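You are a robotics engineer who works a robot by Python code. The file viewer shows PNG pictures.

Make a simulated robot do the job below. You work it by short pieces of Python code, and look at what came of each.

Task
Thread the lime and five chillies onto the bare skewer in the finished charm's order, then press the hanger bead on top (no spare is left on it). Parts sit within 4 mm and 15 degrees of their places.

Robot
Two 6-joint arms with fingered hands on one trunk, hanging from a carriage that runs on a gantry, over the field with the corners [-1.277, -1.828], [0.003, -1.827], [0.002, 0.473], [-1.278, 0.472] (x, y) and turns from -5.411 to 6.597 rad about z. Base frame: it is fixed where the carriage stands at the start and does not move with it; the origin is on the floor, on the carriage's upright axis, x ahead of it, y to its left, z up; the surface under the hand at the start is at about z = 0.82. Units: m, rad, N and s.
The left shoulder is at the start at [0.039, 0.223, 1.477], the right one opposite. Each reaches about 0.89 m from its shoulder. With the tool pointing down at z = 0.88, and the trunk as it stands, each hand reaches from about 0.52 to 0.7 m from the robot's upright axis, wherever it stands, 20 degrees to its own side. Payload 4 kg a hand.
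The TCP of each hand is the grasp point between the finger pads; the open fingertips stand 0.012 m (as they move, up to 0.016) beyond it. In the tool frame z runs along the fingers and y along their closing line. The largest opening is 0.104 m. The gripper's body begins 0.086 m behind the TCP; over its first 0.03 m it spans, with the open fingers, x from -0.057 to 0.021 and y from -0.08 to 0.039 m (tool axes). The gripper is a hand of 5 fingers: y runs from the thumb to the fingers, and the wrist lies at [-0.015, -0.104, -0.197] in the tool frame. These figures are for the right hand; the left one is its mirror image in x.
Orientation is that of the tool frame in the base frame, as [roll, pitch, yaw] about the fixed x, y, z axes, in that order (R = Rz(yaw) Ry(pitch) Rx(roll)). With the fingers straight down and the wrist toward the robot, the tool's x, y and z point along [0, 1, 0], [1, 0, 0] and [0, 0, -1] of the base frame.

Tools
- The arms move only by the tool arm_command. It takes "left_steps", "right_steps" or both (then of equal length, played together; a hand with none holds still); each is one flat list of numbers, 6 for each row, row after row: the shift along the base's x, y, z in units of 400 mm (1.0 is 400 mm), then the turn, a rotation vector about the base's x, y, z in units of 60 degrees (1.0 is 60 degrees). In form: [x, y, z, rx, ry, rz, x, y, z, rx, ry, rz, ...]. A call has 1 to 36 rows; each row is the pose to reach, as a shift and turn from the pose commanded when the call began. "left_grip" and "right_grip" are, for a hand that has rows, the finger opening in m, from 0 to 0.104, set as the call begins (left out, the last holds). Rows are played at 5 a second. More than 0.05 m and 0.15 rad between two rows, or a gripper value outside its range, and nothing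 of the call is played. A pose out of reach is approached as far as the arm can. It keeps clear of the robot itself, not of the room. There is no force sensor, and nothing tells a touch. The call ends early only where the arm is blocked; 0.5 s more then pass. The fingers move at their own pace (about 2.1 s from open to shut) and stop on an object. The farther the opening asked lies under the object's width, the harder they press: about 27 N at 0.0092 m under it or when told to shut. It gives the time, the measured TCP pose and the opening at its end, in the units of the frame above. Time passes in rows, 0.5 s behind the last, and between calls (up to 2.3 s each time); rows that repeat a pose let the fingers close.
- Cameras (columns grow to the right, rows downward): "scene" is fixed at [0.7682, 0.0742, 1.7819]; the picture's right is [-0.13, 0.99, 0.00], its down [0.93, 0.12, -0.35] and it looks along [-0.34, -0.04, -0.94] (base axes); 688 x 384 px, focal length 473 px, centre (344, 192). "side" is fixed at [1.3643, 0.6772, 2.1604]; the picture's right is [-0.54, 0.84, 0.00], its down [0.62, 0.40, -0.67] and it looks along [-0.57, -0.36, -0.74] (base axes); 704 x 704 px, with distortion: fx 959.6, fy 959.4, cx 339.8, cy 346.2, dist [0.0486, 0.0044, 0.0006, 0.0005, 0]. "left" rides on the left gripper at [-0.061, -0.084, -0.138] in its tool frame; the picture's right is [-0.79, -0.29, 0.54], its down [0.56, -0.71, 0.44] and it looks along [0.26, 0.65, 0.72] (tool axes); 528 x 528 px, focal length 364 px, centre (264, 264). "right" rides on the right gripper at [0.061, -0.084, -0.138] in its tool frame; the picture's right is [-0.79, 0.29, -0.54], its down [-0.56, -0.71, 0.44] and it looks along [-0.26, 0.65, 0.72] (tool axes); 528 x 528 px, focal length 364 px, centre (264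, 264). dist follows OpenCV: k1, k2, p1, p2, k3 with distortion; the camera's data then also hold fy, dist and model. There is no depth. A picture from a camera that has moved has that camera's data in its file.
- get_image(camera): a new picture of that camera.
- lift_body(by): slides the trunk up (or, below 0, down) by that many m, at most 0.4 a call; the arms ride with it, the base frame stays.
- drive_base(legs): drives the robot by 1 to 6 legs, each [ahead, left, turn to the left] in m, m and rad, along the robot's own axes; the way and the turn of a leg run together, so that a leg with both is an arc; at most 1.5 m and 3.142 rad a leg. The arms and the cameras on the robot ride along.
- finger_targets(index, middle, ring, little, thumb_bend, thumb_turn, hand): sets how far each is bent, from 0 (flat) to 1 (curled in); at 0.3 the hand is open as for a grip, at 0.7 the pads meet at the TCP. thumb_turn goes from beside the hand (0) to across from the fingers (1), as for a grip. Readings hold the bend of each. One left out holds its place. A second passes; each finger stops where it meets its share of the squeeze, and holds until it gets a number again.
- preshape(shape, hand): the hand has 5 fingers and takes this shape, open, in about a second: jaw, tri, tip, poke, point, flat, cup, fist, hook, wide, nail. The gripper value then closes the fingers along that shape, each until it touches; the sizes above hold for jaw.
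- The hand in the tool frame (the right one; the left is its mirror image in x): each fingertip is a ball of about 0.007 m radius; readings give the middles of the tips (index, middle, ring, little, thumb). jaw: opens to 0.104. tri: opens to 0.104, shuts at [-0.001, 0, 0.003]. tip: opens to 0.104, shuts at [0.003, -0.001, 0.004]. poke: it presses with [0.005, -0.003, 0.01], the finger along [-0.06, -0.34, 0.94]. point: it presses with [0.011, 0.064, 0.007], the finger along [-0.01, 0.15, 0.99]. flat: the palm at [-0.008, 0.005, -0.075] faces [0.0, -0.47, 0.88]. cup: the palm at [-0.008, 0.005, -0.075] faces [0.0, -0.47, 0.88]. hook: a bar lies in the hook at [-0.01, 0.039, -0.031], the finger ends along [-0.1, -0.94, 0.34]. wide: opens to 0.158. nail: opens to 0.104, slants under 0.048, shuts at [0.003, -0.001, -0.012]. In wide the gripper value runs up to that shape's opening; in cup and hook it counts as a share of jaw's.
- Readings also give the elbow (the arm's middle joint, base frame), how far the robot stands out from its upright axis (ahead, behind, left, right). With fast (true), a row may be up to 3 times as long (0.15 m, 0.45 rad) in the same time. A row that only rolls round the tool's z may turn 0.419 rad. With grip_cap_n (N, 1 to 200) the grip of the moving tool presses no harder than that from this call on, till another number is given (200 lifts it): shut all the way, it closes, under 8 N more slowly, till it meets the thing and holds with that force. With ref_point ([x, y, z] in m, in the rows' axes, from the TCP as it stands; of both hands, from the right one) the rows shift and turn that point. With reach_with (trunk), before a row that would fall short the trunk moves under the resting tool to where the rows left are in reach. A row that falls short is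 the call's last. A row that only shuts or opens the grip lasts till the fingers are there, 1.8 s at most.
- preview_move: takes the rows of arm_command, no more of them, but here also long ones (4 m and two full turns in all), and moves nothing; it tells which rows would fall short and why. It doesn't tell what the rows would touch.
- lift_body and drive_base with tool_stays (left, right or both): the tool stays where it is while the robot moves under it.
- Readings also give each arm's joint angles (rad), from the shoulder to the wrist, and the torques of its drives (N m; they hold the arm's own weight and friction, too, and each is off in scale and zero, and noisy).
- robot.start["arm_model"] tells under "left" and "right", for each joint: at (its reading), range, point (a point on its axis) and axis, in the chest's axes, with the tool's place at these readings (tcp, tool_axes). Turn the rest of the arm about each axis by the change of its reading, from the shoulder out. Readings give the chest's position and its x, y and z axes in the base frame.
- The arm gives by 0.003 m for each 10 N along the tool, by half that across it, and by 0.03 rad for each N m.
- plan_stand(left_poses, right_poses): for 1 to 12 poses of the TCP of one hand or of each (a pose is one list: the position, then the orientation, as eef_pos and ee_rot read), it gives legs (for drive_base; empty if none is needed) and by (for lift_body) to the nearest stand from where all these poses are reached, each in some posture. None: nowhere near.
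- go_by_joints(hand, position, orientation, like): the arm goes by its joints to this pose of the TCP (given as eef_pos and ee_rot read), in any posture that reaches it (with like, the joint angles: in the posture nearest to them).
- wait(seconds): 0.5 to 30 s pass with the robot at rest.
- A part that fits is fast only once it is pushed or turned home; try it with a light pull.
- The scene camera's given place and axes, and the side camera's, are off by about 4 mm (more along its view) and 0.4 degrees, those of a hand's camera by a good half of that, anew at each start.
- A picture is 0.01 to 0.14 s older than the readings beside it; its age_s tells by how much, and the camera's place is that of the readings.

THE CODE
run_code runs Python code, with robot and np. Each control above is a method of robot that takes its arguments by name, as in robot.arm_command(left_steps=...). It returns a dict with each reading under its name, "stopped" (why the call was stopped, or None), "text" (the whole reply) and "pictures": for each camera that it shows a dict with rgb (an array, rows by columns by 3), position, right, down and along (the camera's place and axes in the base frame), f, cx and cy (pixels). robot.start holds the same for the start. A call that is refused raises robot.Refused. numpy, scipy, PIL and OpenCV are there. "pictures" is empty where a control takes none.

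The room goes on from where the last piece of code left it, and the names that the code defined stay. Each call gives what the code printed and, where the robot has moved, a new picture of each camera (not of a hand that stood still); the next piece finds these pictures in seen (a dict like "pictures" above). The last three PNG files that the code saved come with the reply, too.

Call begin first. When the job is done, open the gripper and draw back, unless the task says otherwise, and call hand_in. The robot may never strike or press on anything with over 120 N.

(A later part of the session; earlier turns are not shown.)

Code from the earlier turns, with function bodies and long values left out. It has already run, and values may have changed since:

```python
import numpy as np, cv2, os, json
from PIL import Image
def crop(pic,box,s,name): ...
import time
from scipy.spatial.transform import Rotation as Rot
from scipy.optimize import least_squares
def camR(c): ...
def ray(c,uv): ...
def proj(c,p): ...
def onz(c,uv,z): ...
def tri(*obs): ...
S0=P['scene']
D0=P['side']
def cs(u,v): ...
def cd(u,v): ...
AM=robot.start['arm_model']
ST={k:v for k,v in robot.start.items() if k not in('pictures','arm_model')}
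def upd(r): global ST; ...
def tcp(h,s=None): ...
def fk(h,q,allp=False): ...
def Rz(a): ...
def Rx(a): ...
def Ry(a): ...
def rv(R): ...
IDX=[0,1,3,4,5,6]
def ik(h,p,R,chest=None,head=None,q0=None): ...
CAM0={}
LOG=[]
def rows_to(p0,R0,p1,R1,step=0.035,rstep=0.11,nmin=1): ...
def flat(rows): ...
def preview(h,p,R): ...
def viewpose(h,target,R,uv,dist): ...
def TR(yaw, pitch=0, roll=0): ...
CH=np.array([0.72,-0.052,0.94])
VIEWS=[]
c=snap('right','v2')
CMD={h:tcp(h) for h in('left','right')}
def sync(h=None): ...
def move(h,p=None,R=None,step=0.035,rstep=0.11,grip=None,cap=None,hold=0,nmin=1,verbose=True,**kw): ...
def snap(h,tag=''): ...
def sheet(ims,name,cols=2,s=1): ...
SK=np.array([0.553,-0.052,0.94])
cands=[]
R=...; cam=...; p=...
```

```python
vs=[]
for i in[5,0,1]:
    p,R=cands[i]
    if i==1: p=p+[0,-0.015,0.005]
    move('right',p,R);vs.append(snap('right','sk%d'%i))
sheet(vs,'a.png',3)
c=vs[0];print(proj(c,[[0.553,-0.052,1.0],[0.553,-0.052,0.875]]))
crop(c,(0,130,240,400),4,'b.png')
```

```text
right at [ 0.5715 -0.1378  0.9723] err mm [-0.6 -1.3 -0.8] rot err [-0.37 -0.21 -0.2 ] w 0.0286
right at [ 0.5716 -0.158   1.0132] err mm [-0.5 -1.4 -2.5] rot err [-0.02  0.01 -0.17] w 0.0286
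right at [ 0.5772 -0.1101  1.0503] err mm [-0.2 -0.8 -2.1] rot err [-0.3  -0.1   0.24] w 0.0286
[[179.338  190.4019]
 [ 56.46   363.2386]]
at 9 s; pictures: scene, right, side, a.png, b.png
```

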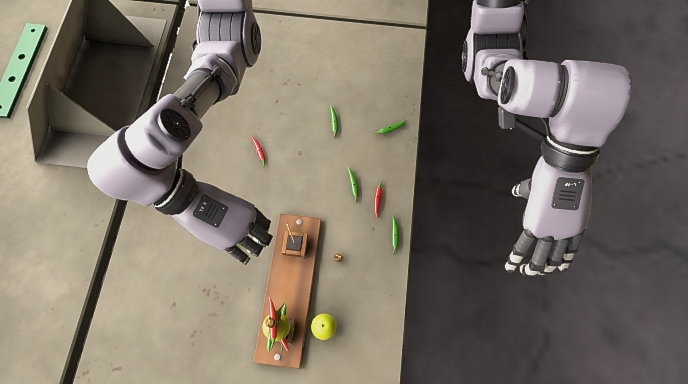

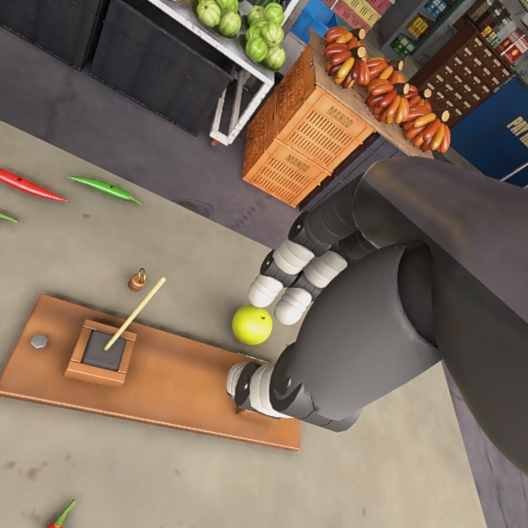

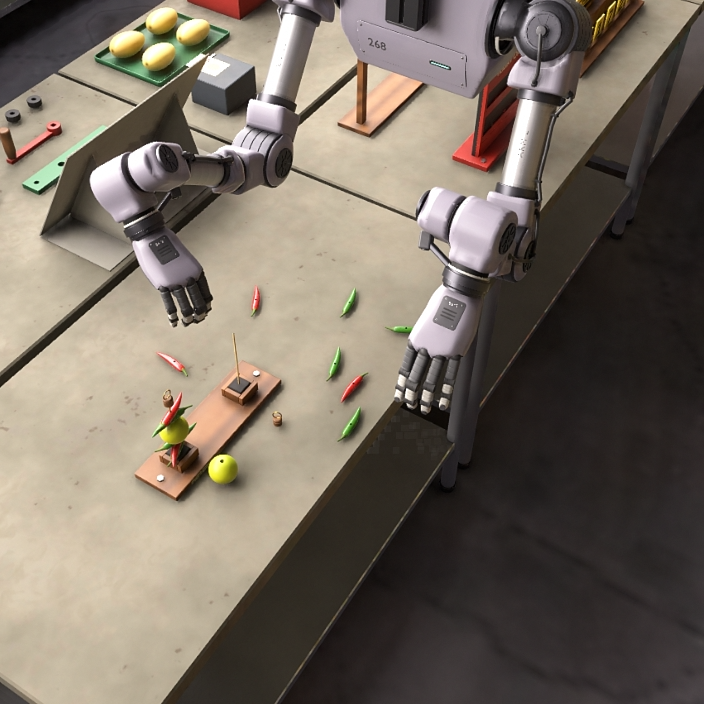

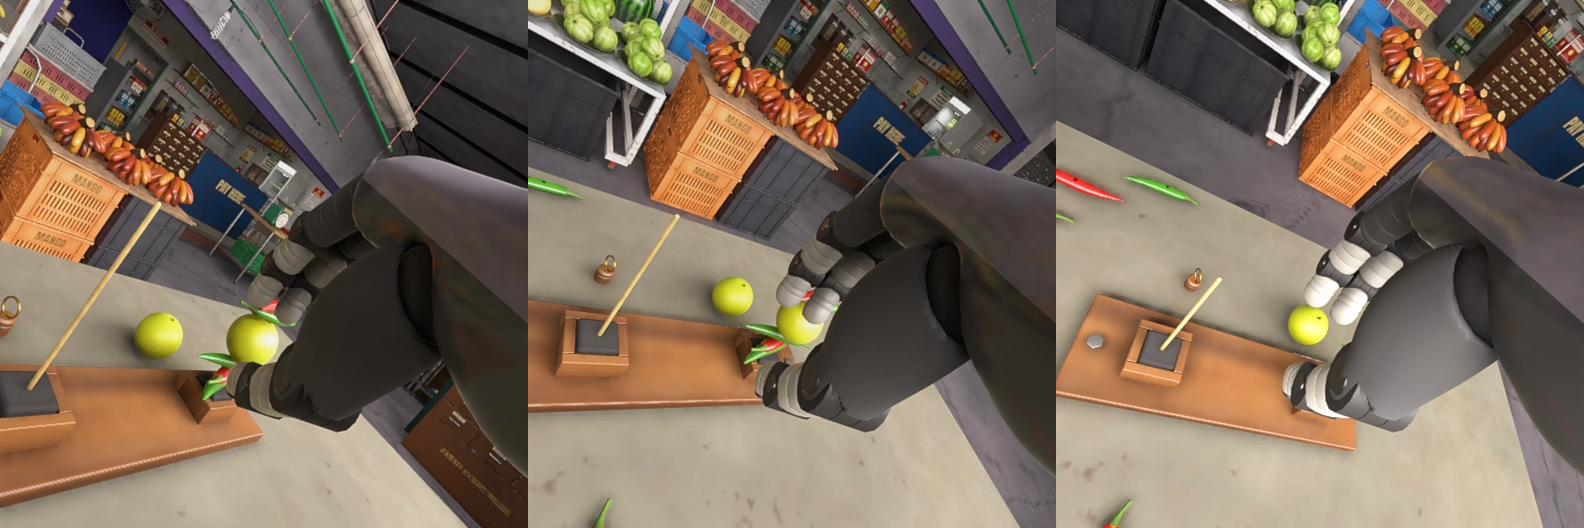

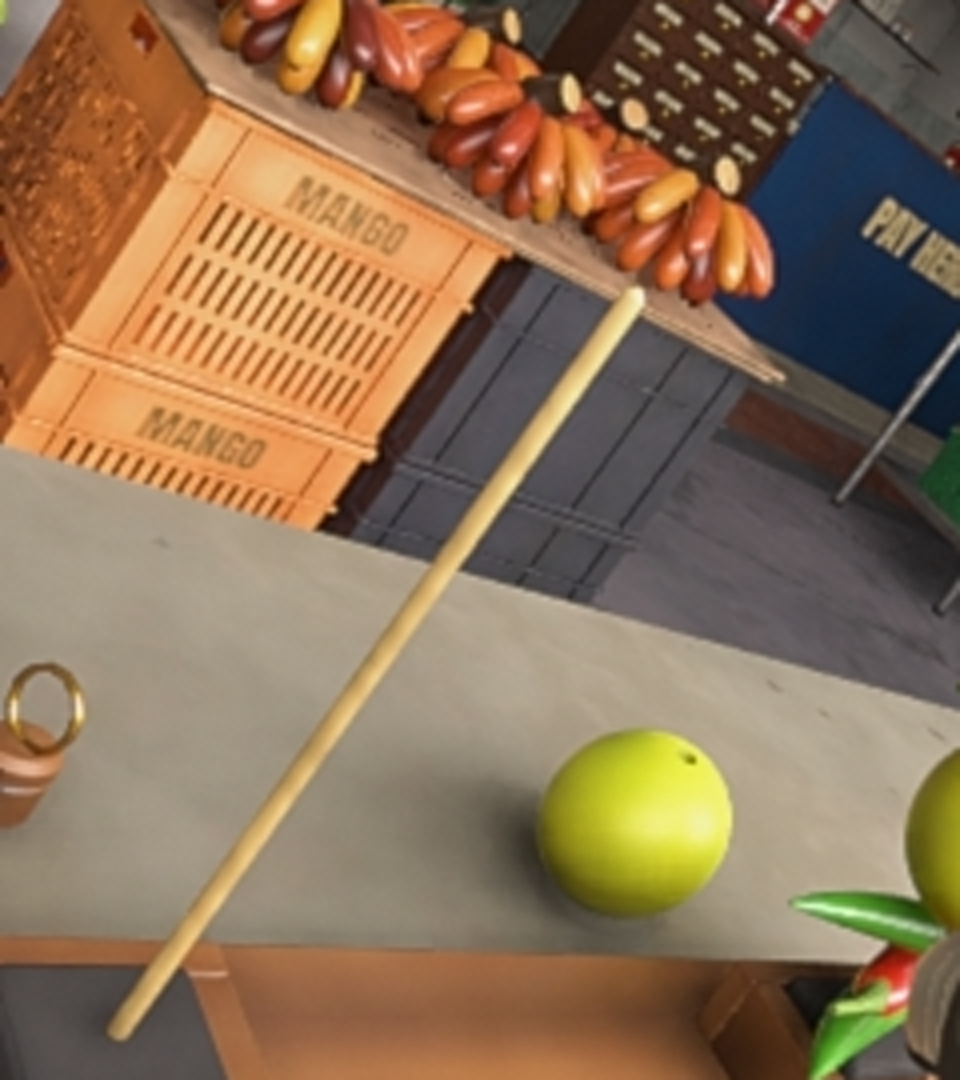

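```python
SK=np.array([0.555,-0.052,0.93])
cl=[]
for yaw,pit,uv,d in[(-40,10,(400,300),0.33),(-60,20,(400,270),0.30),(-50,40,(400,280),0.26),(-30,45,(400,280),0.26),(-70,45,(400,280),0.26)]:
    R=TR(yaw,pit);p,cam=viewpose('left',SK,R,uv,d);q,e,m=ik('left',p,R);print(yaw,pit,p,cam,q,round(e,4),round(m,2),'elbow',fk('left',q,True)[2][3]+ST['chest position']);cl.append((p,R))
```

```text
-40 10 [0.5224 0.0482 1.077 ] [0.403  0.0686 1.1969] [ 0.3592 -0.4014  0.      1.9741  0.1881 -1.7089 -0.61  ] 0.023 0.0 elbow [0.1793 0.0892 1.0915]
-60 20 [0.5625 0.0733 1.0242] [0.4477 0.15   1.1241] [ 0.3749 -0.1337  0.      1.7684  0.684  -1.5305 -0.8358] 0.0 0.27 elbow [0.1927 0.1778 1.0711]
-50 40 [0.5456 0.0593 0.974 ] [0.4021 0.1353 1.0255] [ 0.1022 -0.0853  0.      1.7964  0.9859 -1.0387 -1.0259] 0.0 0.32 elbow [0.1047 0.1943 1.0394]
-30 45 [0.5051 0.0511 0.9659] [0.3408 0.0754 1.0041] [-0.174  -0.3297  0.      1.9711  0.7804 -0.7341 -1.0897] 0.0 0.07 elbow [0.013  0.1122 1.0515]
-70 45 [0.5831 0.0591 0.9659] [0.4728 0.1833 1.0041] [ 0.4124  0.0644  0.      1.3108  1.4334 -1.2671 -1.3642] 0.0 0.47 elbow [0.205  0.2458 1.0749]
at 9 s; pictures: none, as the robot has not moved
```

```python
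move('right',[0.575,-0.15,1.06],TR(75,5))
r=upd(robot.preshape(shape='tip',hand='right'));print(ST['right_fingertips'],ST['right_width'],ST['right_bend'])
move('right',grip=0.012,hold=3);print(ST['right_fingertips'],ST['right_width'],ST['right_bend'])
vl=[]
move('left',cl[1][0]+[0,0.02,0.03],cl[1][1],grip=0.02);vl.append(snap('left','l0'))
for i in[2,4]:
    p,R=cl[i];move('left',p,R);vl.append(snap('left','l%d'%i))
sheet(vl,'a.png',3)
```

```text
right at [ 0.574  -0.1509  1.0561] err mm [-1.  -0.9 -3.9] rot err [-0.17 -0.25  0.18] w 0.0286
[[0.0098, 0.0532, 0.0045], [-0.0099, -0.0027, -0.0445], [-0.0265, -0.0082, -0.05], [-0.0418, -0.0106, -0.0556], [-0.0002, -0.0588, 0.002]] 0.0974 [0.33, 0.91, 0.92, 0.93, 0.33, 0.98]
right at [ 0.5741 -0.1504  1.0559] err mm [-0.9 -0.4 -4.1] rot err [-0.21 -0.18  0.18] w 0.0111
[[0.0068, 0.0118, 0.0039], [-0.0097, -0.0039, -0.0464], [-0.0264, -0.0075, -0.0556], [-0.0423, -0.0092, -0.0617], [0.0004, -0.0145, 0.0027]] 0.0111 [0.66, 0.93, 0.95, 0.96, 0.66, 1.0]
left at [0.5622 0.0934 1.0529] err mm [-0.3  0.1 -1.3] rot err [-0.21  0.08 -0.26] w 0.0213
left at [0.5466 0.0597 0.9724] err mm [ 1.   0.4 -1.6] rot err [ 0.17 -0.16  0.22] w 0.0213
left at [0.5829 0.0586 0.9666] err mm [-0.2 -0.5  0.7] rot err [-0.26  0.03 -0.23] w 0.0213
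at 19 s; pictures: scene, right, left, side, a.png
```

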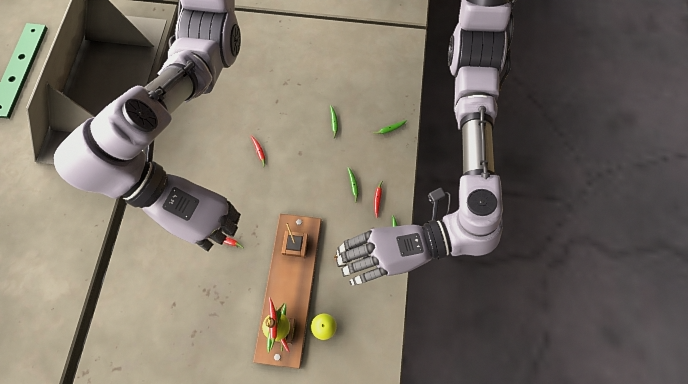

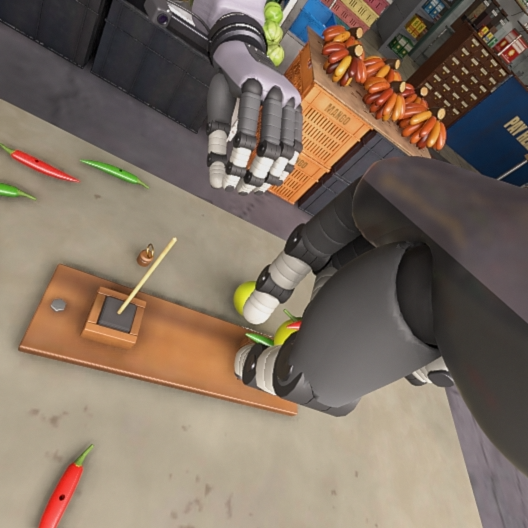

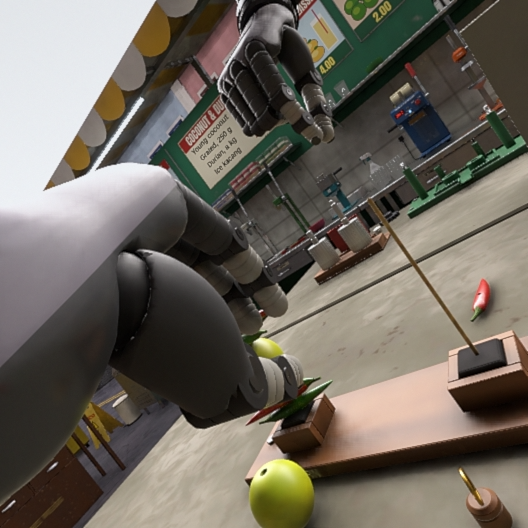

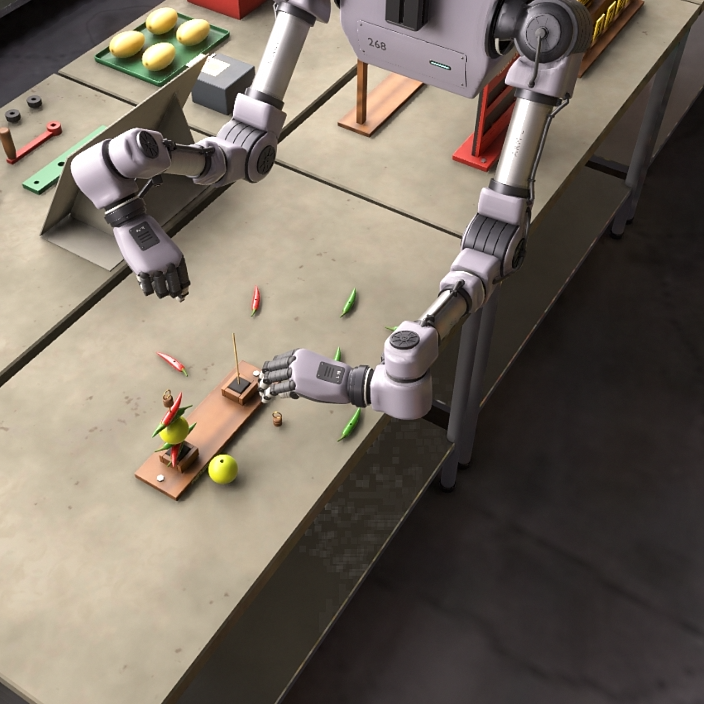

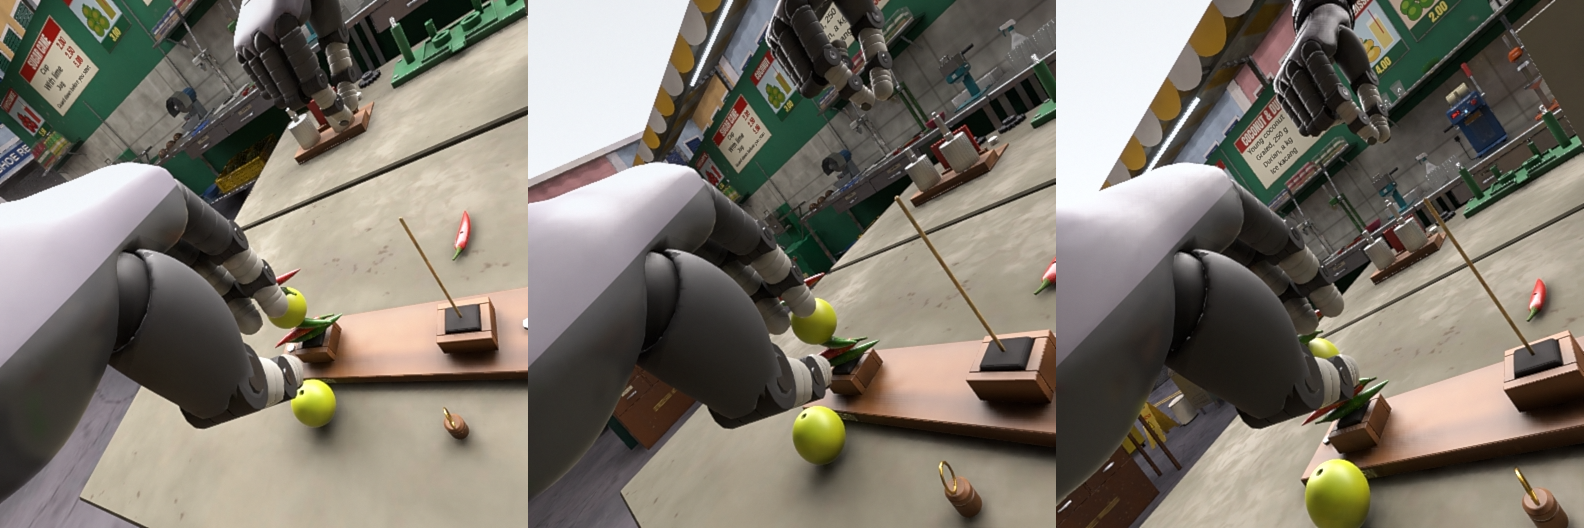

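```python
c=snap('right','r9')
V={c['tag']:c for c in VIEWS};V['S0']=dict(S0,name='scene',tag='S0');V['D0']=dict(D0,name='side',tag='D0')
rough={'tip':{'sk5':(159,202),'sk0':(149,215),'sk1':(164,278),'r9':(175,238),'l0':(401,218),'l2':(368,198),'l4':(371,198)},
'base':{'sk5':(30,388),'sk0':(73,333),'sk1':(107,349),'r9':(119,313),'l0':(457,313),'l2':(476,350),'l4':(476,353)},
'bolt1':{'sk1':(39,341),'r9':(58,305),'S0':cs(436,526),'D0':cd(682,266)},
'limehole':{'sk5':(172,319),'l0':(301,392),'l2':(275,416),'l4':(264,471)},
'cA':{'sk1':(42,294),'r9':(58,265),'S0':cs(525,514),'D0':cd(805,299)},
'cB':{'r9':(19,347),'S0':cs(360,495),'D0':cd(612,203)},
'cC':{'sk1':(300,449),'sk5':(262,432),'v2':(134,406),'S0':cs(254,1088)},
'cD':{'l4':(246,474),'S0':cs(438,1112),'D0':cd(283,890)},
'rAstem':{'sk0':(80,499),'sk1':(75,500),'r9':(92,445),'l0':(454,261),'l4':(472,320)},
}
PT={}
for n,o in rough.items():
    p,e=tri(*[(V[k],uv) for k,uv in o.items()]);PT[n]=p;print(n,p,(e*1e3).round(1))
from PIL import ImageDraw
def tiles(items,name,half=14,s=7,cols=7):
    # items: (label,pic,uv); tile centre is round(uv); ticks each 5 px
    W=(2*half+1)*s;rows=(len(items)+cols-1)//cols
    o=Image.new('RGB',(cols*(W+4),rows*(W+4)));d=ImageDraw.Draw(o);cen=[]
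    for k,(lab,pic,uv) in enumerate(items):
        M=np.array([[1/s,0,uv[0]-(W-1)/2/s],[0,1/s,uv[1]-(W-1)/2/s]])
        t=cv2.warpAffine(np.ascontiguousarray(pic['rgb']),M,(W,W),flags=cv2.INTER_CUBIC|cv2.WARP_INVERSE_MAP)
        x0,y0=k%cols*(W+4),k//cols*(W+4);o.paste(Image.fromarray(t),(x0,y0))
        cx,cy=x0+(W-1)/2,y0+(W-1)/2
        for a,b in[((-14,0),(-5,0)),((5,0),(14,0)),((0,-14),(0,-5)),((0,5),(0,14))]: d.line([cx+a[0],cy+a[1],cx+b[0],cy+b[1]],fill=(0,255,255))
        d.text((x0+2,y0+2),lab,fill=(255,0,255));cen.append((lab,cx,cy))
    o.save(name);return cen
items=[]
for n in['tip','base']:
    for k in['sk5','sk0','sk1','r9','l0','l2','l4']: items.append((n+' '+k,V[k],rough[n][k]))
for n in['bolt1','limehole','cA','cB','cC','cD','rAstem']:
    for k,uv in rough[n].items(): items.append((n+' '+k,V[k],uv))
cen=tiles(items,'a.png');print(cen[:8])
```

```text
tip [ 0.543  -0.0546  0.9884] [2.  0.9 1.2 1.1 1.2 1.2 2.9]
base [ 0.5439 -0.0563  0.8618] [1.4 0.3 1.5 0.8 3.  1.3 1.4]
bolt1 [ 0.4963 -0.0567  0.8444] [2.4 1.9 4.4 2.8]
limehole [0.6953 0.0225 0.8702] [1.7 0.2 0.5 1.4]
cA [ 0.4824 -0.0132  0.839 ] [1.8 2.3 4.8 2.8]
cB [ 0.4835 -0.0996  0.8394] [2.9 4.3 2.3]
cC [ 0.7808 -0.097   0.8318] [2.4 1.9 2.5 0.7]
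cD [ 0.7775 -0.0144  0.8364] [5.3 6.3 1.2]
rAstem [ 0.5598 -0.1613  0.8302] [1.8 1.3 0.9 0.6 0.8]
[('tip sk5', 101.0, 101.0), ('tip sk0', 308.0, 101.0), ('tip sk1', 515.0, 101.0), ('tip r9', 722.0, 101.0), ('tip l0', 929.0, 101.0), ('tip l2', 1136.0, 101.0), ('tip l4', 1343.0, 101.0), ('base sk5', 101.0, 308.0)]
at 19 s; pictures: a.png
```

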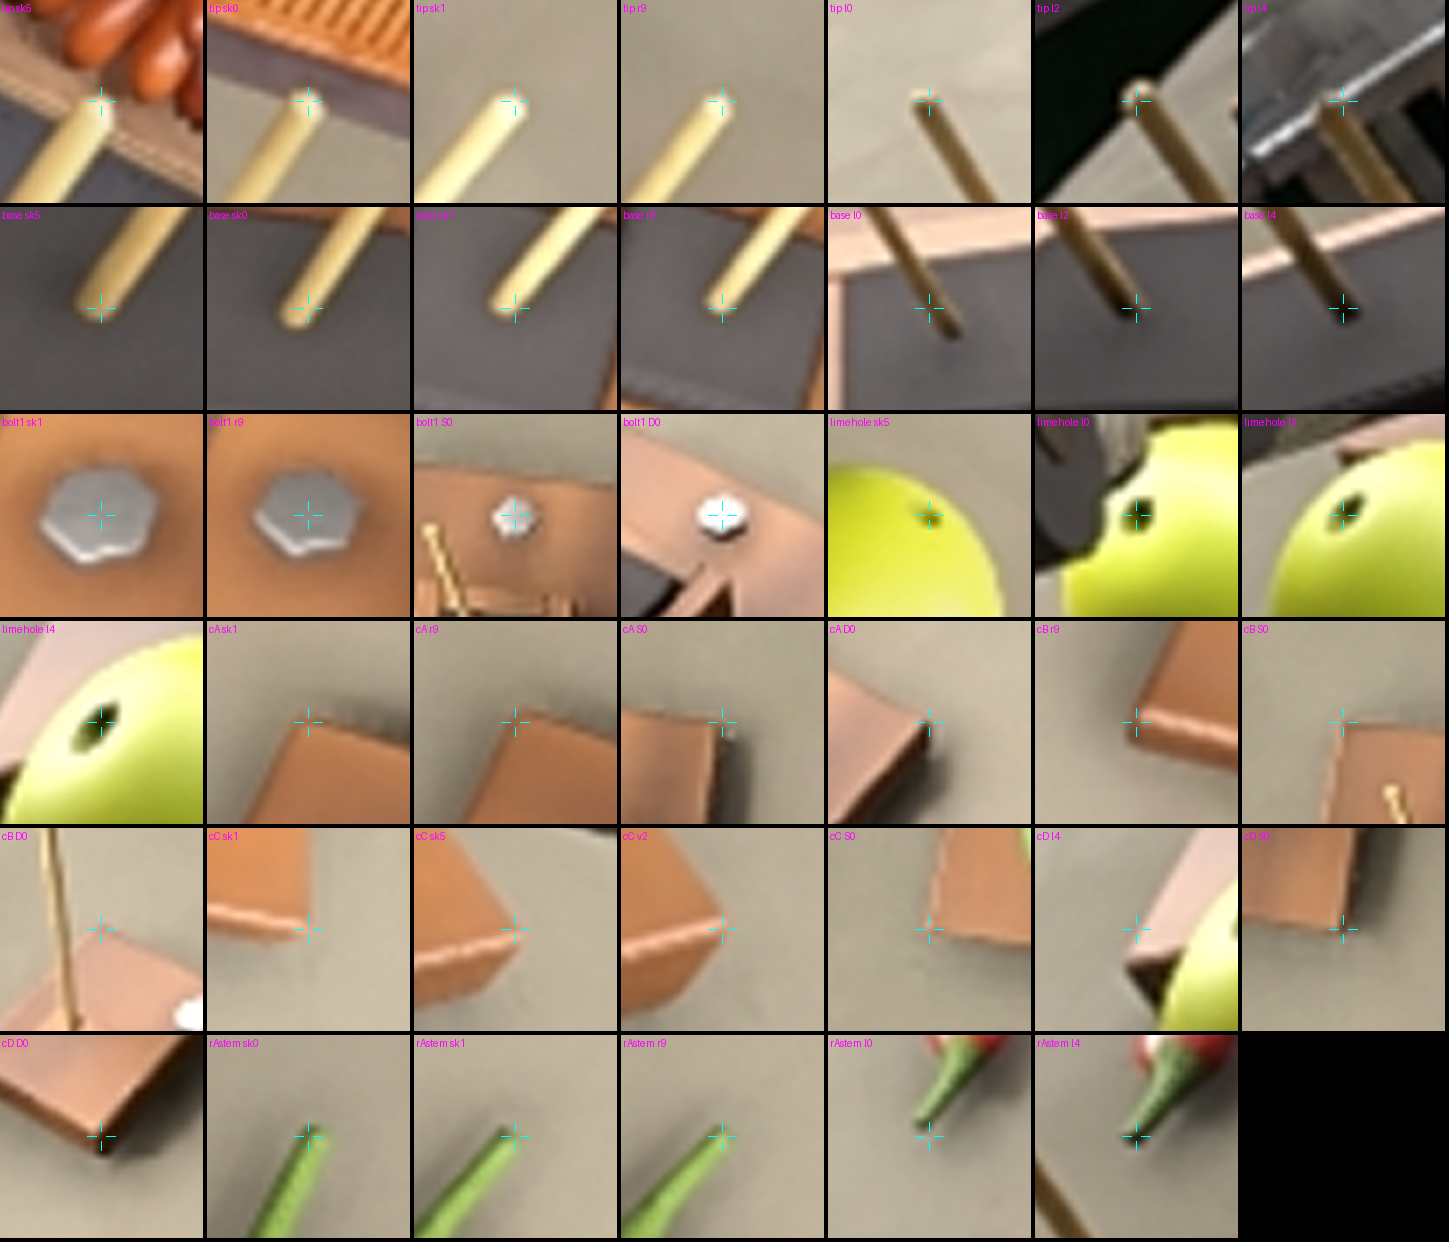

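```python
ref=[(95,112),(305,105),(511,107),(717,106),(923,100),(1138,95),None,
(96,303),(297,314),(505,303),(719,299),(951,330),(1127,305),(1348,312),
(100,510),(308,510),(514,516),(722,513),(930,517),(1137,514),(1346,512),
(96,727),(301,713),(522,709),(718,721),(930,722),(1138,711),(1343,724),
(102,926),(309,925),(521,936),(724,919),(929,933),(1125,964),(1341,931),
(100,1137),(314,1132),(510,1134),(722,1132),(921,1124),(1131,1138)]
OBS=[]
def addref(items,cen,ref,s=7):
    for (lab,pic,uv),(l,cx,cy),r in zip(items,cen,ref):
        if r is None: continue
        n,k=lab.split();OBS.append((n,k,np.array(uv)+(np.array(r)-[cx,cy])/s,0.4))
addref(items,cen,ref)
sift=cv2.SIFT_create(3000,contrastThreshold=0.02)
def feats(c):
    if 'kp' not in c:
        g=cv2.cvtColor(np.ascontiguousarray(c['rgb']),cv2.COLOR_RGB2GRAY)
        m=np.full(g.shape,255,np.uint8);poly=np.array([[190,527],[190,440],[215,340],[240,230],[360,145],[527,145],[527,527]])
        if c['name']=='left': poly[:,0]=527-poly[:,0]
        cv2.fillPoly(m,[poly],0)
        k,d=sift.detectAndCompute(g,m);c['kp']=np.array([x.pt for x in k]);c['des']=d
    return c['kp'],c['des']
def tracks(tags,maxn=250):
    par={}
    def find(a):
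        while par.setdefault(a,a)!=a:a=par[a]
        return a
    bf=cv2.BFMatcher()
    for i,a in enumerate(tags):
        for b in tags[i+1:]:
            ka,da=feats(V[a]);kb,db=feats(V[b])
            for m,n in bf.knnMatch(da,db,k=2):
                if m.distance<0.65*n.distance:
                    p,e=tri((V[a],ka[m.queryIdx]),(V[b],kb[m.trainIdx]))
                    dist=np.linalg.norm(p-V[a]['position'])
                    if (p-V[a]['position'])@V[a]['along']>0.1 and dist<15 and e.max()/dist*364<3: par[find((a,m.queryIdx))]=find((b,m.trainIdx))
    G={}
    for k in list(par):G.setdefault(find(k),[]).append(k)
    G=[g for g in G.values() if len({x[0] for x in g})==len(g) and len(g)>=2]
    G.sort(key=lambda g:-len(g)+np.random.rand()*1.5);return G[:maxn]
HT=['start','v1','v2','sk5','sk0','sk1','r9','l0','l2','l4']
G=tracks(HT,300);print(len(G),np.bincount([len(g) for g in G]),{t:sum(any(x[0]==t for x in g) for g in G) for t in HT})
from scipy.sparse import lil_matrix
def bundle(OBS,G,sp=0.001,sr=0.002):
    obs=list(OBS)+[('f%d'%i,t,V[t]['kp'][j],0.5) for i,g in enumerate(G) for t,j in g]
    names=sorted({o[0] for o in obs});names=[n for n in names if sum(o[0]==n for o in obs)>=2];obs=[o for o in obs if o[0] in names]
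    tags=sorted({o[1] for o in obs});ni={n:i for i,n in enumerate(names)};ti={t:i for i,t in enumerate(tags)}
    X0=np.array([tri(*[(V[o[1]],o[2]) for o in obs if o[0]==n])[0] for n in names]);nv=len(tags)
    def cams(x):
        out={}
        for t in tags:
            c=V[t];d=x[12+6*ti[t]:18+6*ti[t]];cc={k:c[k] for k in('f','fy','cx','cy','dist') if k in c}
            if c['name'] in('left','right'):
                he=x[0:6] if c['name']=='left' else x[6:12];p,R=c['tcp'];t0,Rc=CAM0[c['name']]
                R=Rot.from_rotvec(d[3:]).as_matrix()@R;p=p+d[:3]
                cc['position']=p+R@(t0+he[:3]);M=Rc@Rot.from_rotvec(he[3:]).as_matrix().T@R.T
            else:
                cc['position']=c['position']+d[:3];M=camR(c)@Rot.from_rotvec(d[3:]).as_matrix().T
            cc['right'],cc['down'],cc['along']=M;out[t]=cc
        return out
    by={t:[k for k,o in enumerate(obs) if o[1]==t] for t in tags};UV=np.array([o[2] for o in obs]);SG=np.array([o[3] for o in obs]);PI=np.array([ni[o[0]] for o in obs])
    sig=np.r_[([0.0025]*3+[0.004]*3)*2,np.concatenate([[sp]*3+[sr]*3 if V[t]['name'] in('left','right') else [0.006]*3+[0.007]*3 for t in tags])];n0=len(sig)
    def f(x):
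        C=cams(x);X=x[n0:].reshape(-1,3);r=np.zeros((len(obs),2))
        for t in tags: r[by[t]]=proj(C[t],X[PI[by[t]]])-UV[by[t]]
        r=r/SG[:,None];r=r/np.sqrt(np.sqrt(1+(r**2).sum(1,keepdims=True)/4))
        return np.r_[r.ravel(),x[:n0]/sig]
    x=np.r_[np.zeros(n0),X0.ravel()]
    Sp=lil_matrix((2*len(obs)+n0,len(x)))
    for k,o in enumerate(obs):
        Sp[2*k:2*k+2,0:12]=1;Sp[2*k:2*k+2,12+6*ti[o[1]]:18+6*ti[o[1]]]=1;Sp[2*k:2*k+2,n0+3*PI[k]:n0+3*PI[k]+3]=1
    for k in range(n0):Sp[2*len(obs)+k,k]=1
    from scipy.optimize._numdiff import approx_derivative,group_columns
    from scipy.sparse.linalg import spsolve
    import scipy.sparse as sps
    Sp=Sp.tocsr();gr=group_columns(Sp);lam=1e-4;r=f(x)
    for it in range(40):
        J=approx_derivative(f,x,method='2-point',abs_step=1e-7,sparsity=(Sp,gr));H=(J.T@J).tocsc()
        while lam<1e6:
            dx=spsolve(H+lam*sps.diags(H.diagonal()+1e-6),-J.T@r);r2=f(x+dx)
            if r2@r2<r@r: break
            lam*=10
        if lam>=1e6:break
        imp=r@r-r2@r2;x=x+dx;r=r2;lam=max(lam/10,1e-9)
        if imp<1e-3:break
    C=cams(x);X=x[n0:].reshape(-1,3)
    res=np.array([np.linalg.norm(proj(C[o[1]],X[ni[o[0]]])-o[2]) for o in obs])
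    print('median res',np.median(res),'he left',x[:6]*1e3,'he right',x[6:12]*1e3)
    for t in tags: print(t,(x[12+6*ti[t]:18+6*ti[t]]*1e3).round(1), ((V[t]['cmd'][0]-V[t]['tcp'][0])*1e3).round(1) if 'cmd' in V[t] else '')
    out={n:X[ni[n]] for n in names if not(n[0]=='f' and n[1:].isdigit())}
    for n in out: print(n,out[n],[round(float(res[k]),1) for k,o in enumerate(obs) if o[0]==n])
    return x[:12],C,out
HE,CC,PT=bundle(OBS,G)
```

```text
300 [  0   0  80 129  57  18  16] {'start': 5, 'v1': 143, 'v2': 129, 'sk5': 136, 'sk0': 195, 'sk1': 149, 'r9': 152, 'l0': 23, 'l2': 21, 'l4': 8}
median res 0.15970665267295697 he left [-0.4494 -2.0183 -1.6002  2.461  -2.6049 -0.3055] he right [-0.7224 -2.5775 -1.2373  2.8015 -1.3221  1.6499]
D0 [-2.4 -0.5 -1.2  1.8  0.3  0.4] 
S0 [-2.5 -1.8  1.3 -2.9  4.6 -3.3] 
l0 [-0.1 -0.2 -0.5  0.1  0.1  0.6] [ 0.3 -0.1  1.3]
l2 [-0.6 -0.2  0.6 -1.1  0.4 -1.9] [-1.  -0.4  1.6]
l4 [ 0.5  0.6 -0.2  1.1 -0.3  0.9] [ 0.2  0.5 -0.7]
r9 [ 0.6 -0.2 -0.4 -0.7 -0.5 -0.1] [1.5 0.1 2.8]
sk0 [ 0.4 -0.4  0.9 -0.9 -1.   0.9] [0.5 1.4 2.5]
sk1 [-0.4 -0.2 -0.4  1.8 -0.7 -1.3] [0.2 0.8 2.1]
sk5 [-0.1  0.5  0.3 -1.5  1.1  0.7] [0.6 1.3 0.8]
start [ 0.1  0.3  0.6  0.4 -0.2 -0.4] 
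v1 [-0.1 -0.2 -0.8 -1.3  1.8  0.4] 
v2 [-0.1  0.1  0.   2.1 -1.2 -0.1] 
base [ 0.5418 -0.0582  0.858 ] [0.2, 0.2, 0.4, 0.5, 0.2, 0.5, 0.3]
bolt1 [ 0.4918 -0.0595  0.8405] [0.2, 0.2, 0.1, 0.2]
cA [ 0.4777 -0.0154  0.8357] [0.2, 0.3, 0.2, 0.1]
cB [ 0.4777 -0.1024  0.8349] [0.0, 0.3, 0.3]
cC [ 0.775  -0.1014  0.8328] [0.2, 0.2, 0.1, 0.3]
cD [ 0.7741 -0.015   0.8329] [0.1, 0.3, 0.1]
limehole [0.6956 0.0212 0.8669] [0.7, 0.3, 0.1, 0.2]
rAstem [ 0.5584 -0.1655  0.8278] [0.2, 0.1, 0.0, 0.2, 0.4]
tip [ 0.5419 -0.0576  0.9867] [0.4, 0.4, 0.3, 0.1, 0.5, 0.4]
at 19 s; pictures: none, as the robot has not moved
```

```python
def uc(box,s): return lambda u,v:(box[0]+(u+.5)/s-.5,box[1]+(v+.5)/s-.5)
cr=uc((0,180),6);c2=uc((0,150),4)
M={'5tip':{'start':cr(285,625),'v2':c2(287,218),'D0':cd(308,362),'S0':cs(320,830)},
'5stem':{'start':cr(530,185),'v2':c2(688,316)},
'4stem':{'start':cr(135,530),'v2':c2(190,203),'D0':cd(361,428)},
'4tip':{'start':cr(568,212),'v2':c2(688,393),'D0':cd(163,585),'S0':cs(316,1048)},
'3tip':{'start':cr(108,735),'D0':cd(382,513),'S0':cs(380,853)},
'3stem':{'start':cr(535,447),'v2':c2(503,690),'D0':cd(174,657)},
'2stem':{'start':cr(250,780),'v2':c2(0,745)},
'2tip':{'D0':cd(270,735),'S0':cs(394,1045)},
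'1stem':{'v2':c2(374,698),'D0':cd(238,733),'S0':cs(366,1042)},
'sk':{'start':cr(396,345),'v2':c2(540,232)},
}
MP={}
for n,o in M.items():
    p,e=tri(*[(CC[k],uv) for k,uv in o.items()]);MP[n]=p;print(n,p,(e*1e3).round(1))
MP['1tip']=onz(CC['start'],cr(277,838),MP['1stem'][2]);print(MP['1tip'])
for i in '12345':
    d=MP[i+'stem']-MP[i+'tip'];print(i,np.degrees(np.arctan2(d[1],d[0])).round(1),np.linalg.norm(d).round(4))
LC={'redA':((62,586),(143,598),(214,631)),'redB':((246,182),(277,241),(296,307)),'redC':((749,511),(751,426),(769,365)),'g1':((563,62),(577,126),(578,192)),'g2':((867,121),(799,150),(735,171)),'g3':((632,310),(656,378),(665,448)),'g4':((812,502),(821,580),(815,658))}
CHI={}
for n,(t,h,s) in LC.items():
    t,h,s=onz(CC['S0'],cs(*t),0.828),onz(CC['S0'],cs(*h),0.834),onz(CC['S0'],cs(*s),0.828);d=s-t;CHI[n]=(t,h,s)
    print(n,h,np.degrees(np.arctan2(d[1],d[0])).round(1),np.linalg.norm(d).round(4),np.linalg.norm((h-s)[:2]).round(4))
```

```text
5tip [ 0.6665 -0.0724  0.9541] [0.5 0.8 1.  1. ]
5stem [ 0.7521 -0.0548  0.9535] [0.9 0.9]
4stem [ 0.6725 -0.0477  0.9429] [1.3 1.1 0.9]
4tip [ 0.7558 -0.0602  0.9437] [1.5 2.  0.6 2.1]
3tip [ 0.6646 -0.0529  0.8872] [1.2 0.5 0.7]
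3stem [ 0.7474 -0.0729  0.8866] [0.8 0.5 0.5]
2stem [ 0.6735 -0.0711  0.8746] [0.7 0.7]
2tip [ 0.7477 -0.035   0.8729] [0.3 0.3]
1stem [ 0.7485 -0.0494  0.8642] [1.  0.2 1.1]
sk [ 0.7116 -0.0581  0.9585] [0.8 0.8]
[ 0.67   -0.0789  0.8642]
1 20.6 0.0838
2 -154.0 0.0825
3 -13.6 0.0852
4 171.5 0.0842
5 11.6 0.0874
redA [ 0.5464 -0.2042  0.834 ] 80.6 0.0846 0.04
redB [ 0.3372 -0.1735  0.834 ] 30.2 0.0837 0.0391
redC [0.4136 0.0981 0.834 ] 178.3 0.0841 0.0391
g1 [ 0.2453 -0.0178  0.834 ] 13.4 0.0845 0.0387
g2 [0.2452 0.1086 0.834 ] -60.1 0.0826 0.0374
g3 [0.3925 0.0446 0.834 ] 19.3 0.0823 0.0382
g4 [0.4937 0.1426 0.834 ] 6.1 0.0841 0.0399
at 19 s; pictures: none, as the robot has not moved
```

```python
move('left',[0.55,0.10,1.05],TR(-55,10))
r=upd(robot.preshape(shape='tip',hand='left'))
FT={}
for w in[0.07,0.05,0.04,0.03,0.02,0.011,0.004]:
    move('left',grip=w,hold=3,verbose=False);FT[w]=np.array(ST['left_fingertips']);print(w,ST['left_width'],FT[w][0],FT[w][4],FT[w][1],ST['left_bend'])
    if w==0.011: c11=snap('left','lt11')
move('left',grip=0.011,hold=3,verbose=False)
```

```text
left at [0.5488 0.1    1.05  ] err mm [-1.2  0.   0. ] rot err [-0.17  0.23  0.29] w 0.0213
0.07 0.0728 [-0.0087  0.0414  0.0038] [ 0.0006 -0.0434  0.0031] [ 0.01   -0.0038 -0.0473] [0.43, 0.93, 0.95, 0.96, 0.41, 1.0]
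0.05 0.05 [-0.0083  0.0306  0.0036] [ 0.     -0.0329  0.0029] [ 0.01   -0.0038 -0.0473] [0.52, 0.93, 0.95, 0.96, 0.51, 1.0]
0.04 0.0413 [-0.0084  0.0271  0.0037] [ 0.0001 -0.0277  0.0025] [ 0.01   -0.0038 -0.0473] [0.55, 0.93, 0.95, 0.96, 0.55, 1.0]
0.03 0.0292 [-0.0069  0.0215  0.0034] [ 0.0001 -0.0235  0.0026] [ 0.01   -0.0038 -0.0473] [0.59, 0.93, 0.95, 0.96, 0.58, 1.0]
0.02 0.0188 [-0.0074  0.0158  0.004 ] [ 0.0004 -0.0177  0.0031] [ 0.01   -0.0038 -0.0473] [0.63, 0.93, 0.95, 0.96, 0.62, 1.0]
0.011 0.0115 [-0.0058  0.0114  0.0038] [ 0.0004 -0.0124  0.0031] [ 0.01   -0.0038 -0.0473] [0.67, 0.93, 0.95, 0.96, 0.66, 1.0]
0.004 0.0038 [-0.0057  0.0083  0.0037] [ 0.0003 -0.0102  0.0036] [ 0.0104 -0.0028 -0.0471] [0.69, 0.93, 0.95, 0.96, 0.69, 1.0]
at 34 s; pictures: scene, left, side
```

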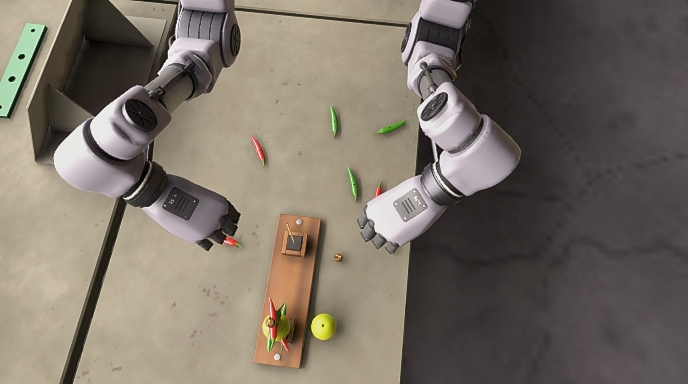

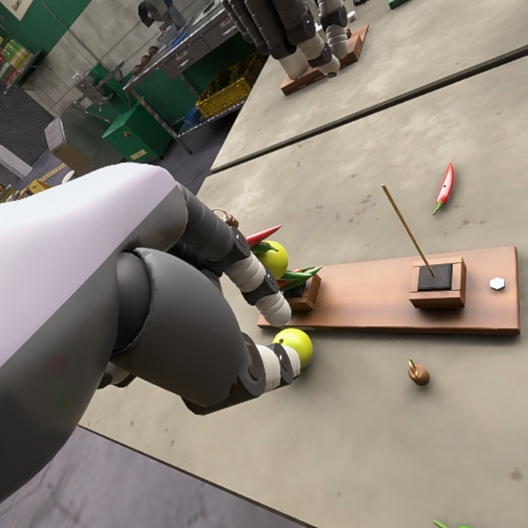

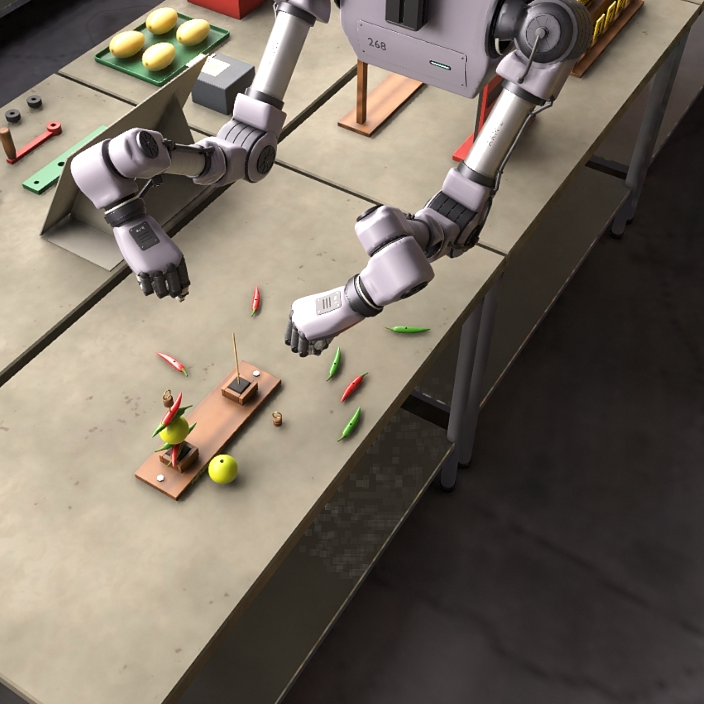

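```python
PCL=np.array([-0.003,-0.001,0.0034])
y_=np.array([-0.0065,0.025,0.0008]);y_/=np.linalg.norm(y_);z_=np.array([0,0,1.])-y_*y_[2];z_/=np.linalg.norm(z_);PF=np.array([np.cross(y_,z_),y_,z_]).T
def pinchpose(P_,phi,lean=20,pc=PCL,pf=PF):
    R=TR(phi,0,-lean)@pf.T;return np.array(P_)-R@pc,R
SKX=np.array([0.5418,-0.0579])
qL=np.array([0.5,0.1,0,1.5,0.8,-1.6,-0.9]);qR=np.array([0.2,0.15,0,1.7,1.2,-1,-1])
def chk(h,poses,st):
    q=qL if h=='left' else qR;w=9
    for p,R in poses:
        q,e,m=ik(h,p,R,chest=[st[0],st[1],st[3]],head=np.radians(st[2]),q0=q)
        # keep the elbow from going straight, too
        w=min(w,min(m,q[3]-0.3) if e<1e-4 else -e*10)
    return w
poses=[pinchpose([*SKX,z],ph) for ph,z in[(-69,0.864),(-64,1.02),(-104,1.02),(-104,0.88)]]
t0=time.time();out=[]
for bx in[0,-0.08]:
  for by in[-0.1,0.05,0.2,0.35]:
    for hd in[0,-20,-40]:
      for cz in[1.42,1.5,1.58]:
        out.append((round(chk('left',poses,(bx,by,hd,cz)),3),bx,by,hd,cz))
out.sort(reverse=True);print(*out[:25],sep='\n');print(time.time()-t0)
```

```text
(np.float64(0.556), 0, -0.1, -40, 1.5)
(np.float64(0.403), 0, -0.1, -40, 1.42)
(np.float64(0.38), 0, 0.05, -40, 1.5)
(np.float64(0.354), -0.08, -0.1, -40, 1.42)
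(np.float64(0.305), 0, 0.2, -40, 1.42)
(np.float64(0.264), -0.08, 0.05, -40, 1.42)
(np.float64(0.245), 0, 0.05, -40, 1.42)
(np.float64(0.148), 0, 0.05, -20, 1.42)
(np.float64(0.025), 0, -0.1, -20, 1.42)
(np.float64(-0.056), 0, -0.1, -20, 1.5)
(np.float64(-0.113), 0, -0.1, -40, 1.58)
(np.float64(-0.129), -0.08, -0.1, -40, 1.5)
(np.float64(-0.18), 0, -0.1, 0, 1.42)
(np.float64(-0.184), -0.08, -0.1, -20, 1.42)
(np.float64(-0.241), 0, 0.2, -40, 1.5)
(np.float64(-0.258), 0, 0.05, -40, 1.58)
(np.float64(-0.266), -0.08, 0.05, -40, 1.5)
(np.float64(-0.273), 0, 0.05, -20, 1.5)
(np.float64(-0.313), -0.08, 0.2, -40, 1.42)
(np.float64(-0.39), -0.08, 0.05, -20, 1.42)
(np.float64(-0.395), 0, 0.2, -20, 1.42)
(np.float64(-0.44), 0, 0.05, 0, 1.42)
(np.float64(-0.44), 0, -0.1, -20, 1.58)
(np.float64(-0.489), 0, -0.1, 0, 1.5)
(np.float64(-0.49), -0.08, -0.1, -20, 1.5)
16.44366431236267
at 34 s; pictures: none, as the robot has not moved
```

```python
CAM={}
def setcam(HE):
    for h,he in(('left',HE[:6]),('right',HE[6:])):
        t0,Rc=CAM0[h];CAM[h]=(t0+he[:3],Rc@Rot.from_rotvec(he[3:]).as_matrix().T)
setcam(HE)
def camat(h,p,R):
    t,Rc=CAM[h];M=Rc@R.T;return dict(position=p+R@t,right=M[0],down=M[1],along=M[2],f=364.5,cx=264.,cy=264.)
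def fix(c):
    if c['name'] in CAM: return dict(camat(c['name'],*c['tcp']),rgb=c['rgb'],name=c['name'],tcp=c['tcp'])
    return dict(CC['S0' if c['name']=='scene' else 'D0'],rgb=c['rgb'],name=c['name'])
def wfk(h,q,st):
    C=Rz(np.radians(st[2]));o=np.array([st[0],st[1],st[3]]);T,R,pts=fk(h,q,True);return C@T+o,C@R,pts@C.T+o
def observer(st,tgt,dist=0.2,camz=0.945,az=40,q0=None):
    rg=np.array(AM['right']['range'])[IDX]
    def f(x):
        q=np.zeros(7);q[IDX]=x;p,R,pts=wfk('right',q,st);c=camat('right',p,R)
        d=tgt-c['position'];dc=camR(c)@d;dc/=np.linalg.norm(dc);want=np.array([-0.3,-0.25,1]);want/=np.linalg.norm(want)
        return np.r_[(dc-want)*0.3,(np.linalg.norm(d)-dist)*2,(c['position'][2]-camz)*3,(np.arctan2(d[1],d[0])-np.radians(az))*0.1,
          10*max(0,0.90-p[2]),10*max(0,0.96-pts[5][2]),10*max(0,1.0-pts[3][2]),10*max(0,0.11-np.linalg.norm((p-tgt)[:2]))]
    s=least_squares(f,np.clip((qR if q0 is None else q0)[IDX],rg[:,0]+.11,rg[:,1]-.11),bounds=(rg[:,0]+.1,rg[:,1]-.1))
    q=np.zeros(7);q[IDX]=s.x;p,R,pts=wfk('right',q,st);c=camat('right',p,R)
    return p,R,q,pts,c,s.cost
TIP=np.array([*SKX,0.9885])
for st in[(0,-0.1,-40,1.47),(0,0.0,-35,1.46),(0,0.05,-30,1.45),(0,0.0,-25,1.45),(0,0.1,-40,1.46),(0,-0.05,-30,1.46)]:
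    p,R,q,pts,c,cost=observer(st,TIP)
    print(st,round(chk('left',poses,st),2),'cost',round(cost,4),'tcp',p,'cam',c['position'],proj(c,TIP),'\n   q',q,'wrist',pts[5],'elb',pts[3])
```

```text
(0, -0.1, -40, 1.47) 0.51 cost 0.0204 tcp [ 0.5095 -0.2625  0.9916] cam [ 0.3442 -0.2594  0.9404] [-10.0405 124.6279] 
   q [ 0.6235 -0.3014  0.      0.1349  2.1411 -1.2305 -2.8974] wrist [ 0.3058 -0.3491  0.9595] elb [ 0.1188 -0.3574  1.2209]
(0, 0.0, -35, 1.46) 0.26 cost 0.0002 tcp [ 0.5585 -0.1663  0.9854] cam [ 0.3917 -0.1886  0.9449] [140.452  153.8976] 
   q [ 0.5045 -0.3014  0.      0.6143  1.7955 -1.0186 -2.6309] wrist [ 0.3627 -0.2746  0.9857] elb [ 0.1153 -0.2282  1.187 ]
(0, 0.05, -30, 1.45) 0.2 cost 0.0002 tcp [ 0.5557 -0.1667  0.9885] cam [ 0.3893 -0.1859  0.945 ] [141.5248 153.3529] 
   q [ 0.3904 -0.1856  0.      0.9214  1.7875 -0.9861 -2.4699] wrist [ 0.3572 -0.2697  0.9878] elb [ 0.0906 -0.1865  1.1488]
(0, 0.0, -25, 1.45) 0.15 cost 0.0002 tcp [ 0.5557 -0.1667  0.9885] cam [ 0.3893 -0.1859  0.945 ] [141.5251 153.3527] 
   q [ 0.2588 -0.2118  0.      1.1105  1.7503 -0.9037 -2.4352] wrist [ 0.3572 -0.2697  0.9878] elb [ 0.0772 -0.2022  1.1326]
(0, 0.1, -40, 1.46) 0.3 cost 0.0002 tcp [ 0.5453 -0.1676  0.9987] cam [ 0.3809 -0.1762  0.9453] [143.5849 151.5879] 
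   q [ 0.6668 -0.2271  0.      0.3777  1.9255 -1.0951 -2.8749] wrist [ 0.3383 -0.252   0.9936] elb [ 0.1142 -0.1857  1.2153]
(0, -0.05, -30, 1.46) 0.2 cost 0.0002 tcp [ 0.5658 -0.1649  0.977 ] cam [ 0.3987 -0.1965  0.9444] [136.8257 154.8576] 
   q [ 0.4848 -0.3014  0.      0.6206  1.8099 -0.9942 -2.5521] wrist [ 0.3786 -0.2873  0.9795] elb [ 0.1301 -0.2646  1.1834]
at 34 s; pictures: none, as the robot has not moved
```

```python
for st in[(0,0.0,-35,1.46),(0,0.0,-38,1.48),(0,0.02,-40,1.48)]:
    print(st,'thread',round(chk('left',poses,st),2))
    for n,ph in[('g3',-71),('redC',-92),('g4',-84),('g2',30),('g2',-150),('g1',-77),('redB',-60),('redA',-9)]:
        h=CHI[n][1];print('  ',n,ph,[round(chk('left',[pinchpose([h[0],h[1],z],ph)],st),2) for z in(0.829,0.9,1.03)])
    for n,h in[('lime',(0.6956,0.021)),('bead',(0.557,0.031))]:
        print('  ',n,[[round(chk('left',[pinchpose([h[0],h[1],z],ph,ln)],st),2) for z in(0.84,1.03)] for ph in(-30,-60) for ln in(0,15)])
    p,R,q,pts,c,cost=observer(st,TIP);print(cost,p,q)
```

```text
(0, 0.0, -35, 1.46) thread 0.26
   g3 -71 [np.float64(0.71), np.float64(0.52), np.float64(0.13)]
   redC -92 [np.float64(0.87), np.float64(0.65), np.float64(0.28)]
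   g4 -84 [np.float64(0.92), np.float64(0.88), np.float64(0.51)]
   g2 30 [np.float64(0.12), np.float64(-0.05), np.float64(-0.58)]
   g2 -150 [np.float64(0.21), np.float64(0.05), np.float64(-0.04)]
   g1 -77 [np.float64(0.3), np.float64(0.25), np.float64(-0.13)]
   redB -60 [np.float64(0.06), np.float64(-0.06), np.float64(-0.35)]
   redA -9 [np.float64(0.18), np.float64(0.12), np.float64(0.02)]
   lime [[np.float64(0.61), np.float64(0.73)], [np.float64(0.61), np.float64(0.83)], [np.float64(0.6), np.float64(0.82)], [np.float64(-0.03), np.float64(0.74)]]
   bead [[np.float64(0.51), np.float64(0.43)], [np.float64(0.63), np.float64(0.41)], [np.float64(0.66), np.float64(0.41)], [np.float64(0.77), np.float64(0.5)]]
0.00017272489506946244 [ 0.5585 -0.1663  0.9854] [ 0.5045 -0.3014  0.      0.6143  1.7955 -1.0186 -2.6309]
(0, 0.0, -38, 1.48) thread 0.34
   g3 -71 [np.float64(0.73), np.float64(0.57), np.float64(0.17)]
   redC -92 [np.float64(0.85), np.float64(0.7), np.float64(0.3)]
   g4 -84 [np.float64(0.96), np.float64(0.83), np.float64(0.34)]
   g2 30 [np.float64(0.15), np.float64(0.03), np.float64(-0.51)]
   g2 -150 [np.float64(0.3), np.float64(0.16), np.float64(0.05)]
   g1 -77 [np.float64(0.33), np.float64(0.3), np.float64(-0.04)]
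   redB -60 [np.float64(0.11), np.float64(0.03), np.float64(-0.23)]
   redA -9 [np.float64(0.23), np.float64(0.18), np.float64(0.09)]
   lime [[np.float64(0.57), np.float64(0.8)], [np.float64(0.55), np.float64(0.9)], [np.float64(0.54), np.float64(0.91)], [np.float64(-0.08), np.float64(0.83)]]
   bead [[np.float64(0.55), np.float64(0.45)], [np.float64(0.67), np.float64(0.44)], [np.float64(0.69), np.float64(0.43)], [np.float64(0.8), np.float64(0.52)]]
0.0004930533497510165 [ 0.5367 -0.1695  0.98  ] [ 0.6337 -0.3014  0.      0.2051  2.0509 -1.0499 -2.902 ]
(0, 0.02, -40, 1.48) thread 0.36
   g3 -71 [np.float64(0.71), np.float64(0.56), np.float64(0.16)]
   redC -92 [np.float64(0.84), np.float64(0.68), np.float64(0.29)]
   g4 -84 [np.float64(0.96), np.float64(0.8), np.float64(0.24)]
   g2 30 [np.float64(0.12), np.float64(-0.04), np.float64(-0.62)]
   g2 -150 [np.float64(0.31), np.float64(0.16), np.float64(0.03)]
   g1 -77 [np.float64(0.3), np.float64(0.25), np.float64(0.0)]
   redB -60 [np.float64(0.11), np.float64(0.02), np.float64(-0.25)]
   redA -9 [np.float64(0.23), np.float64(0.18), np.float64(0.09)]
   lime [[np.float64(0.58), np.float64(0.8)], [np.float64(0.57), np.float64(0.89)], [np.float64(0.56), np.float64(0.9)], [np.float64(-0.05), np.float64(0.85)]]
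   bead [[np.float64(0.54), np.float64(0.45)], [np.float64(0.65), np.float64(0.43)], [np.float64(0.68), np.float64(0.43)], [np.float64(0.79), np.float64(0.51)]]
0.0005941502391521811 [ 0.5322 -0.1702  0.9814] [ 0.6293 -0.3014  0.      0.2235  2.0408 -1.0458 -2.902 ]
at 34 s; pictures: none, as the robot has not moved
```

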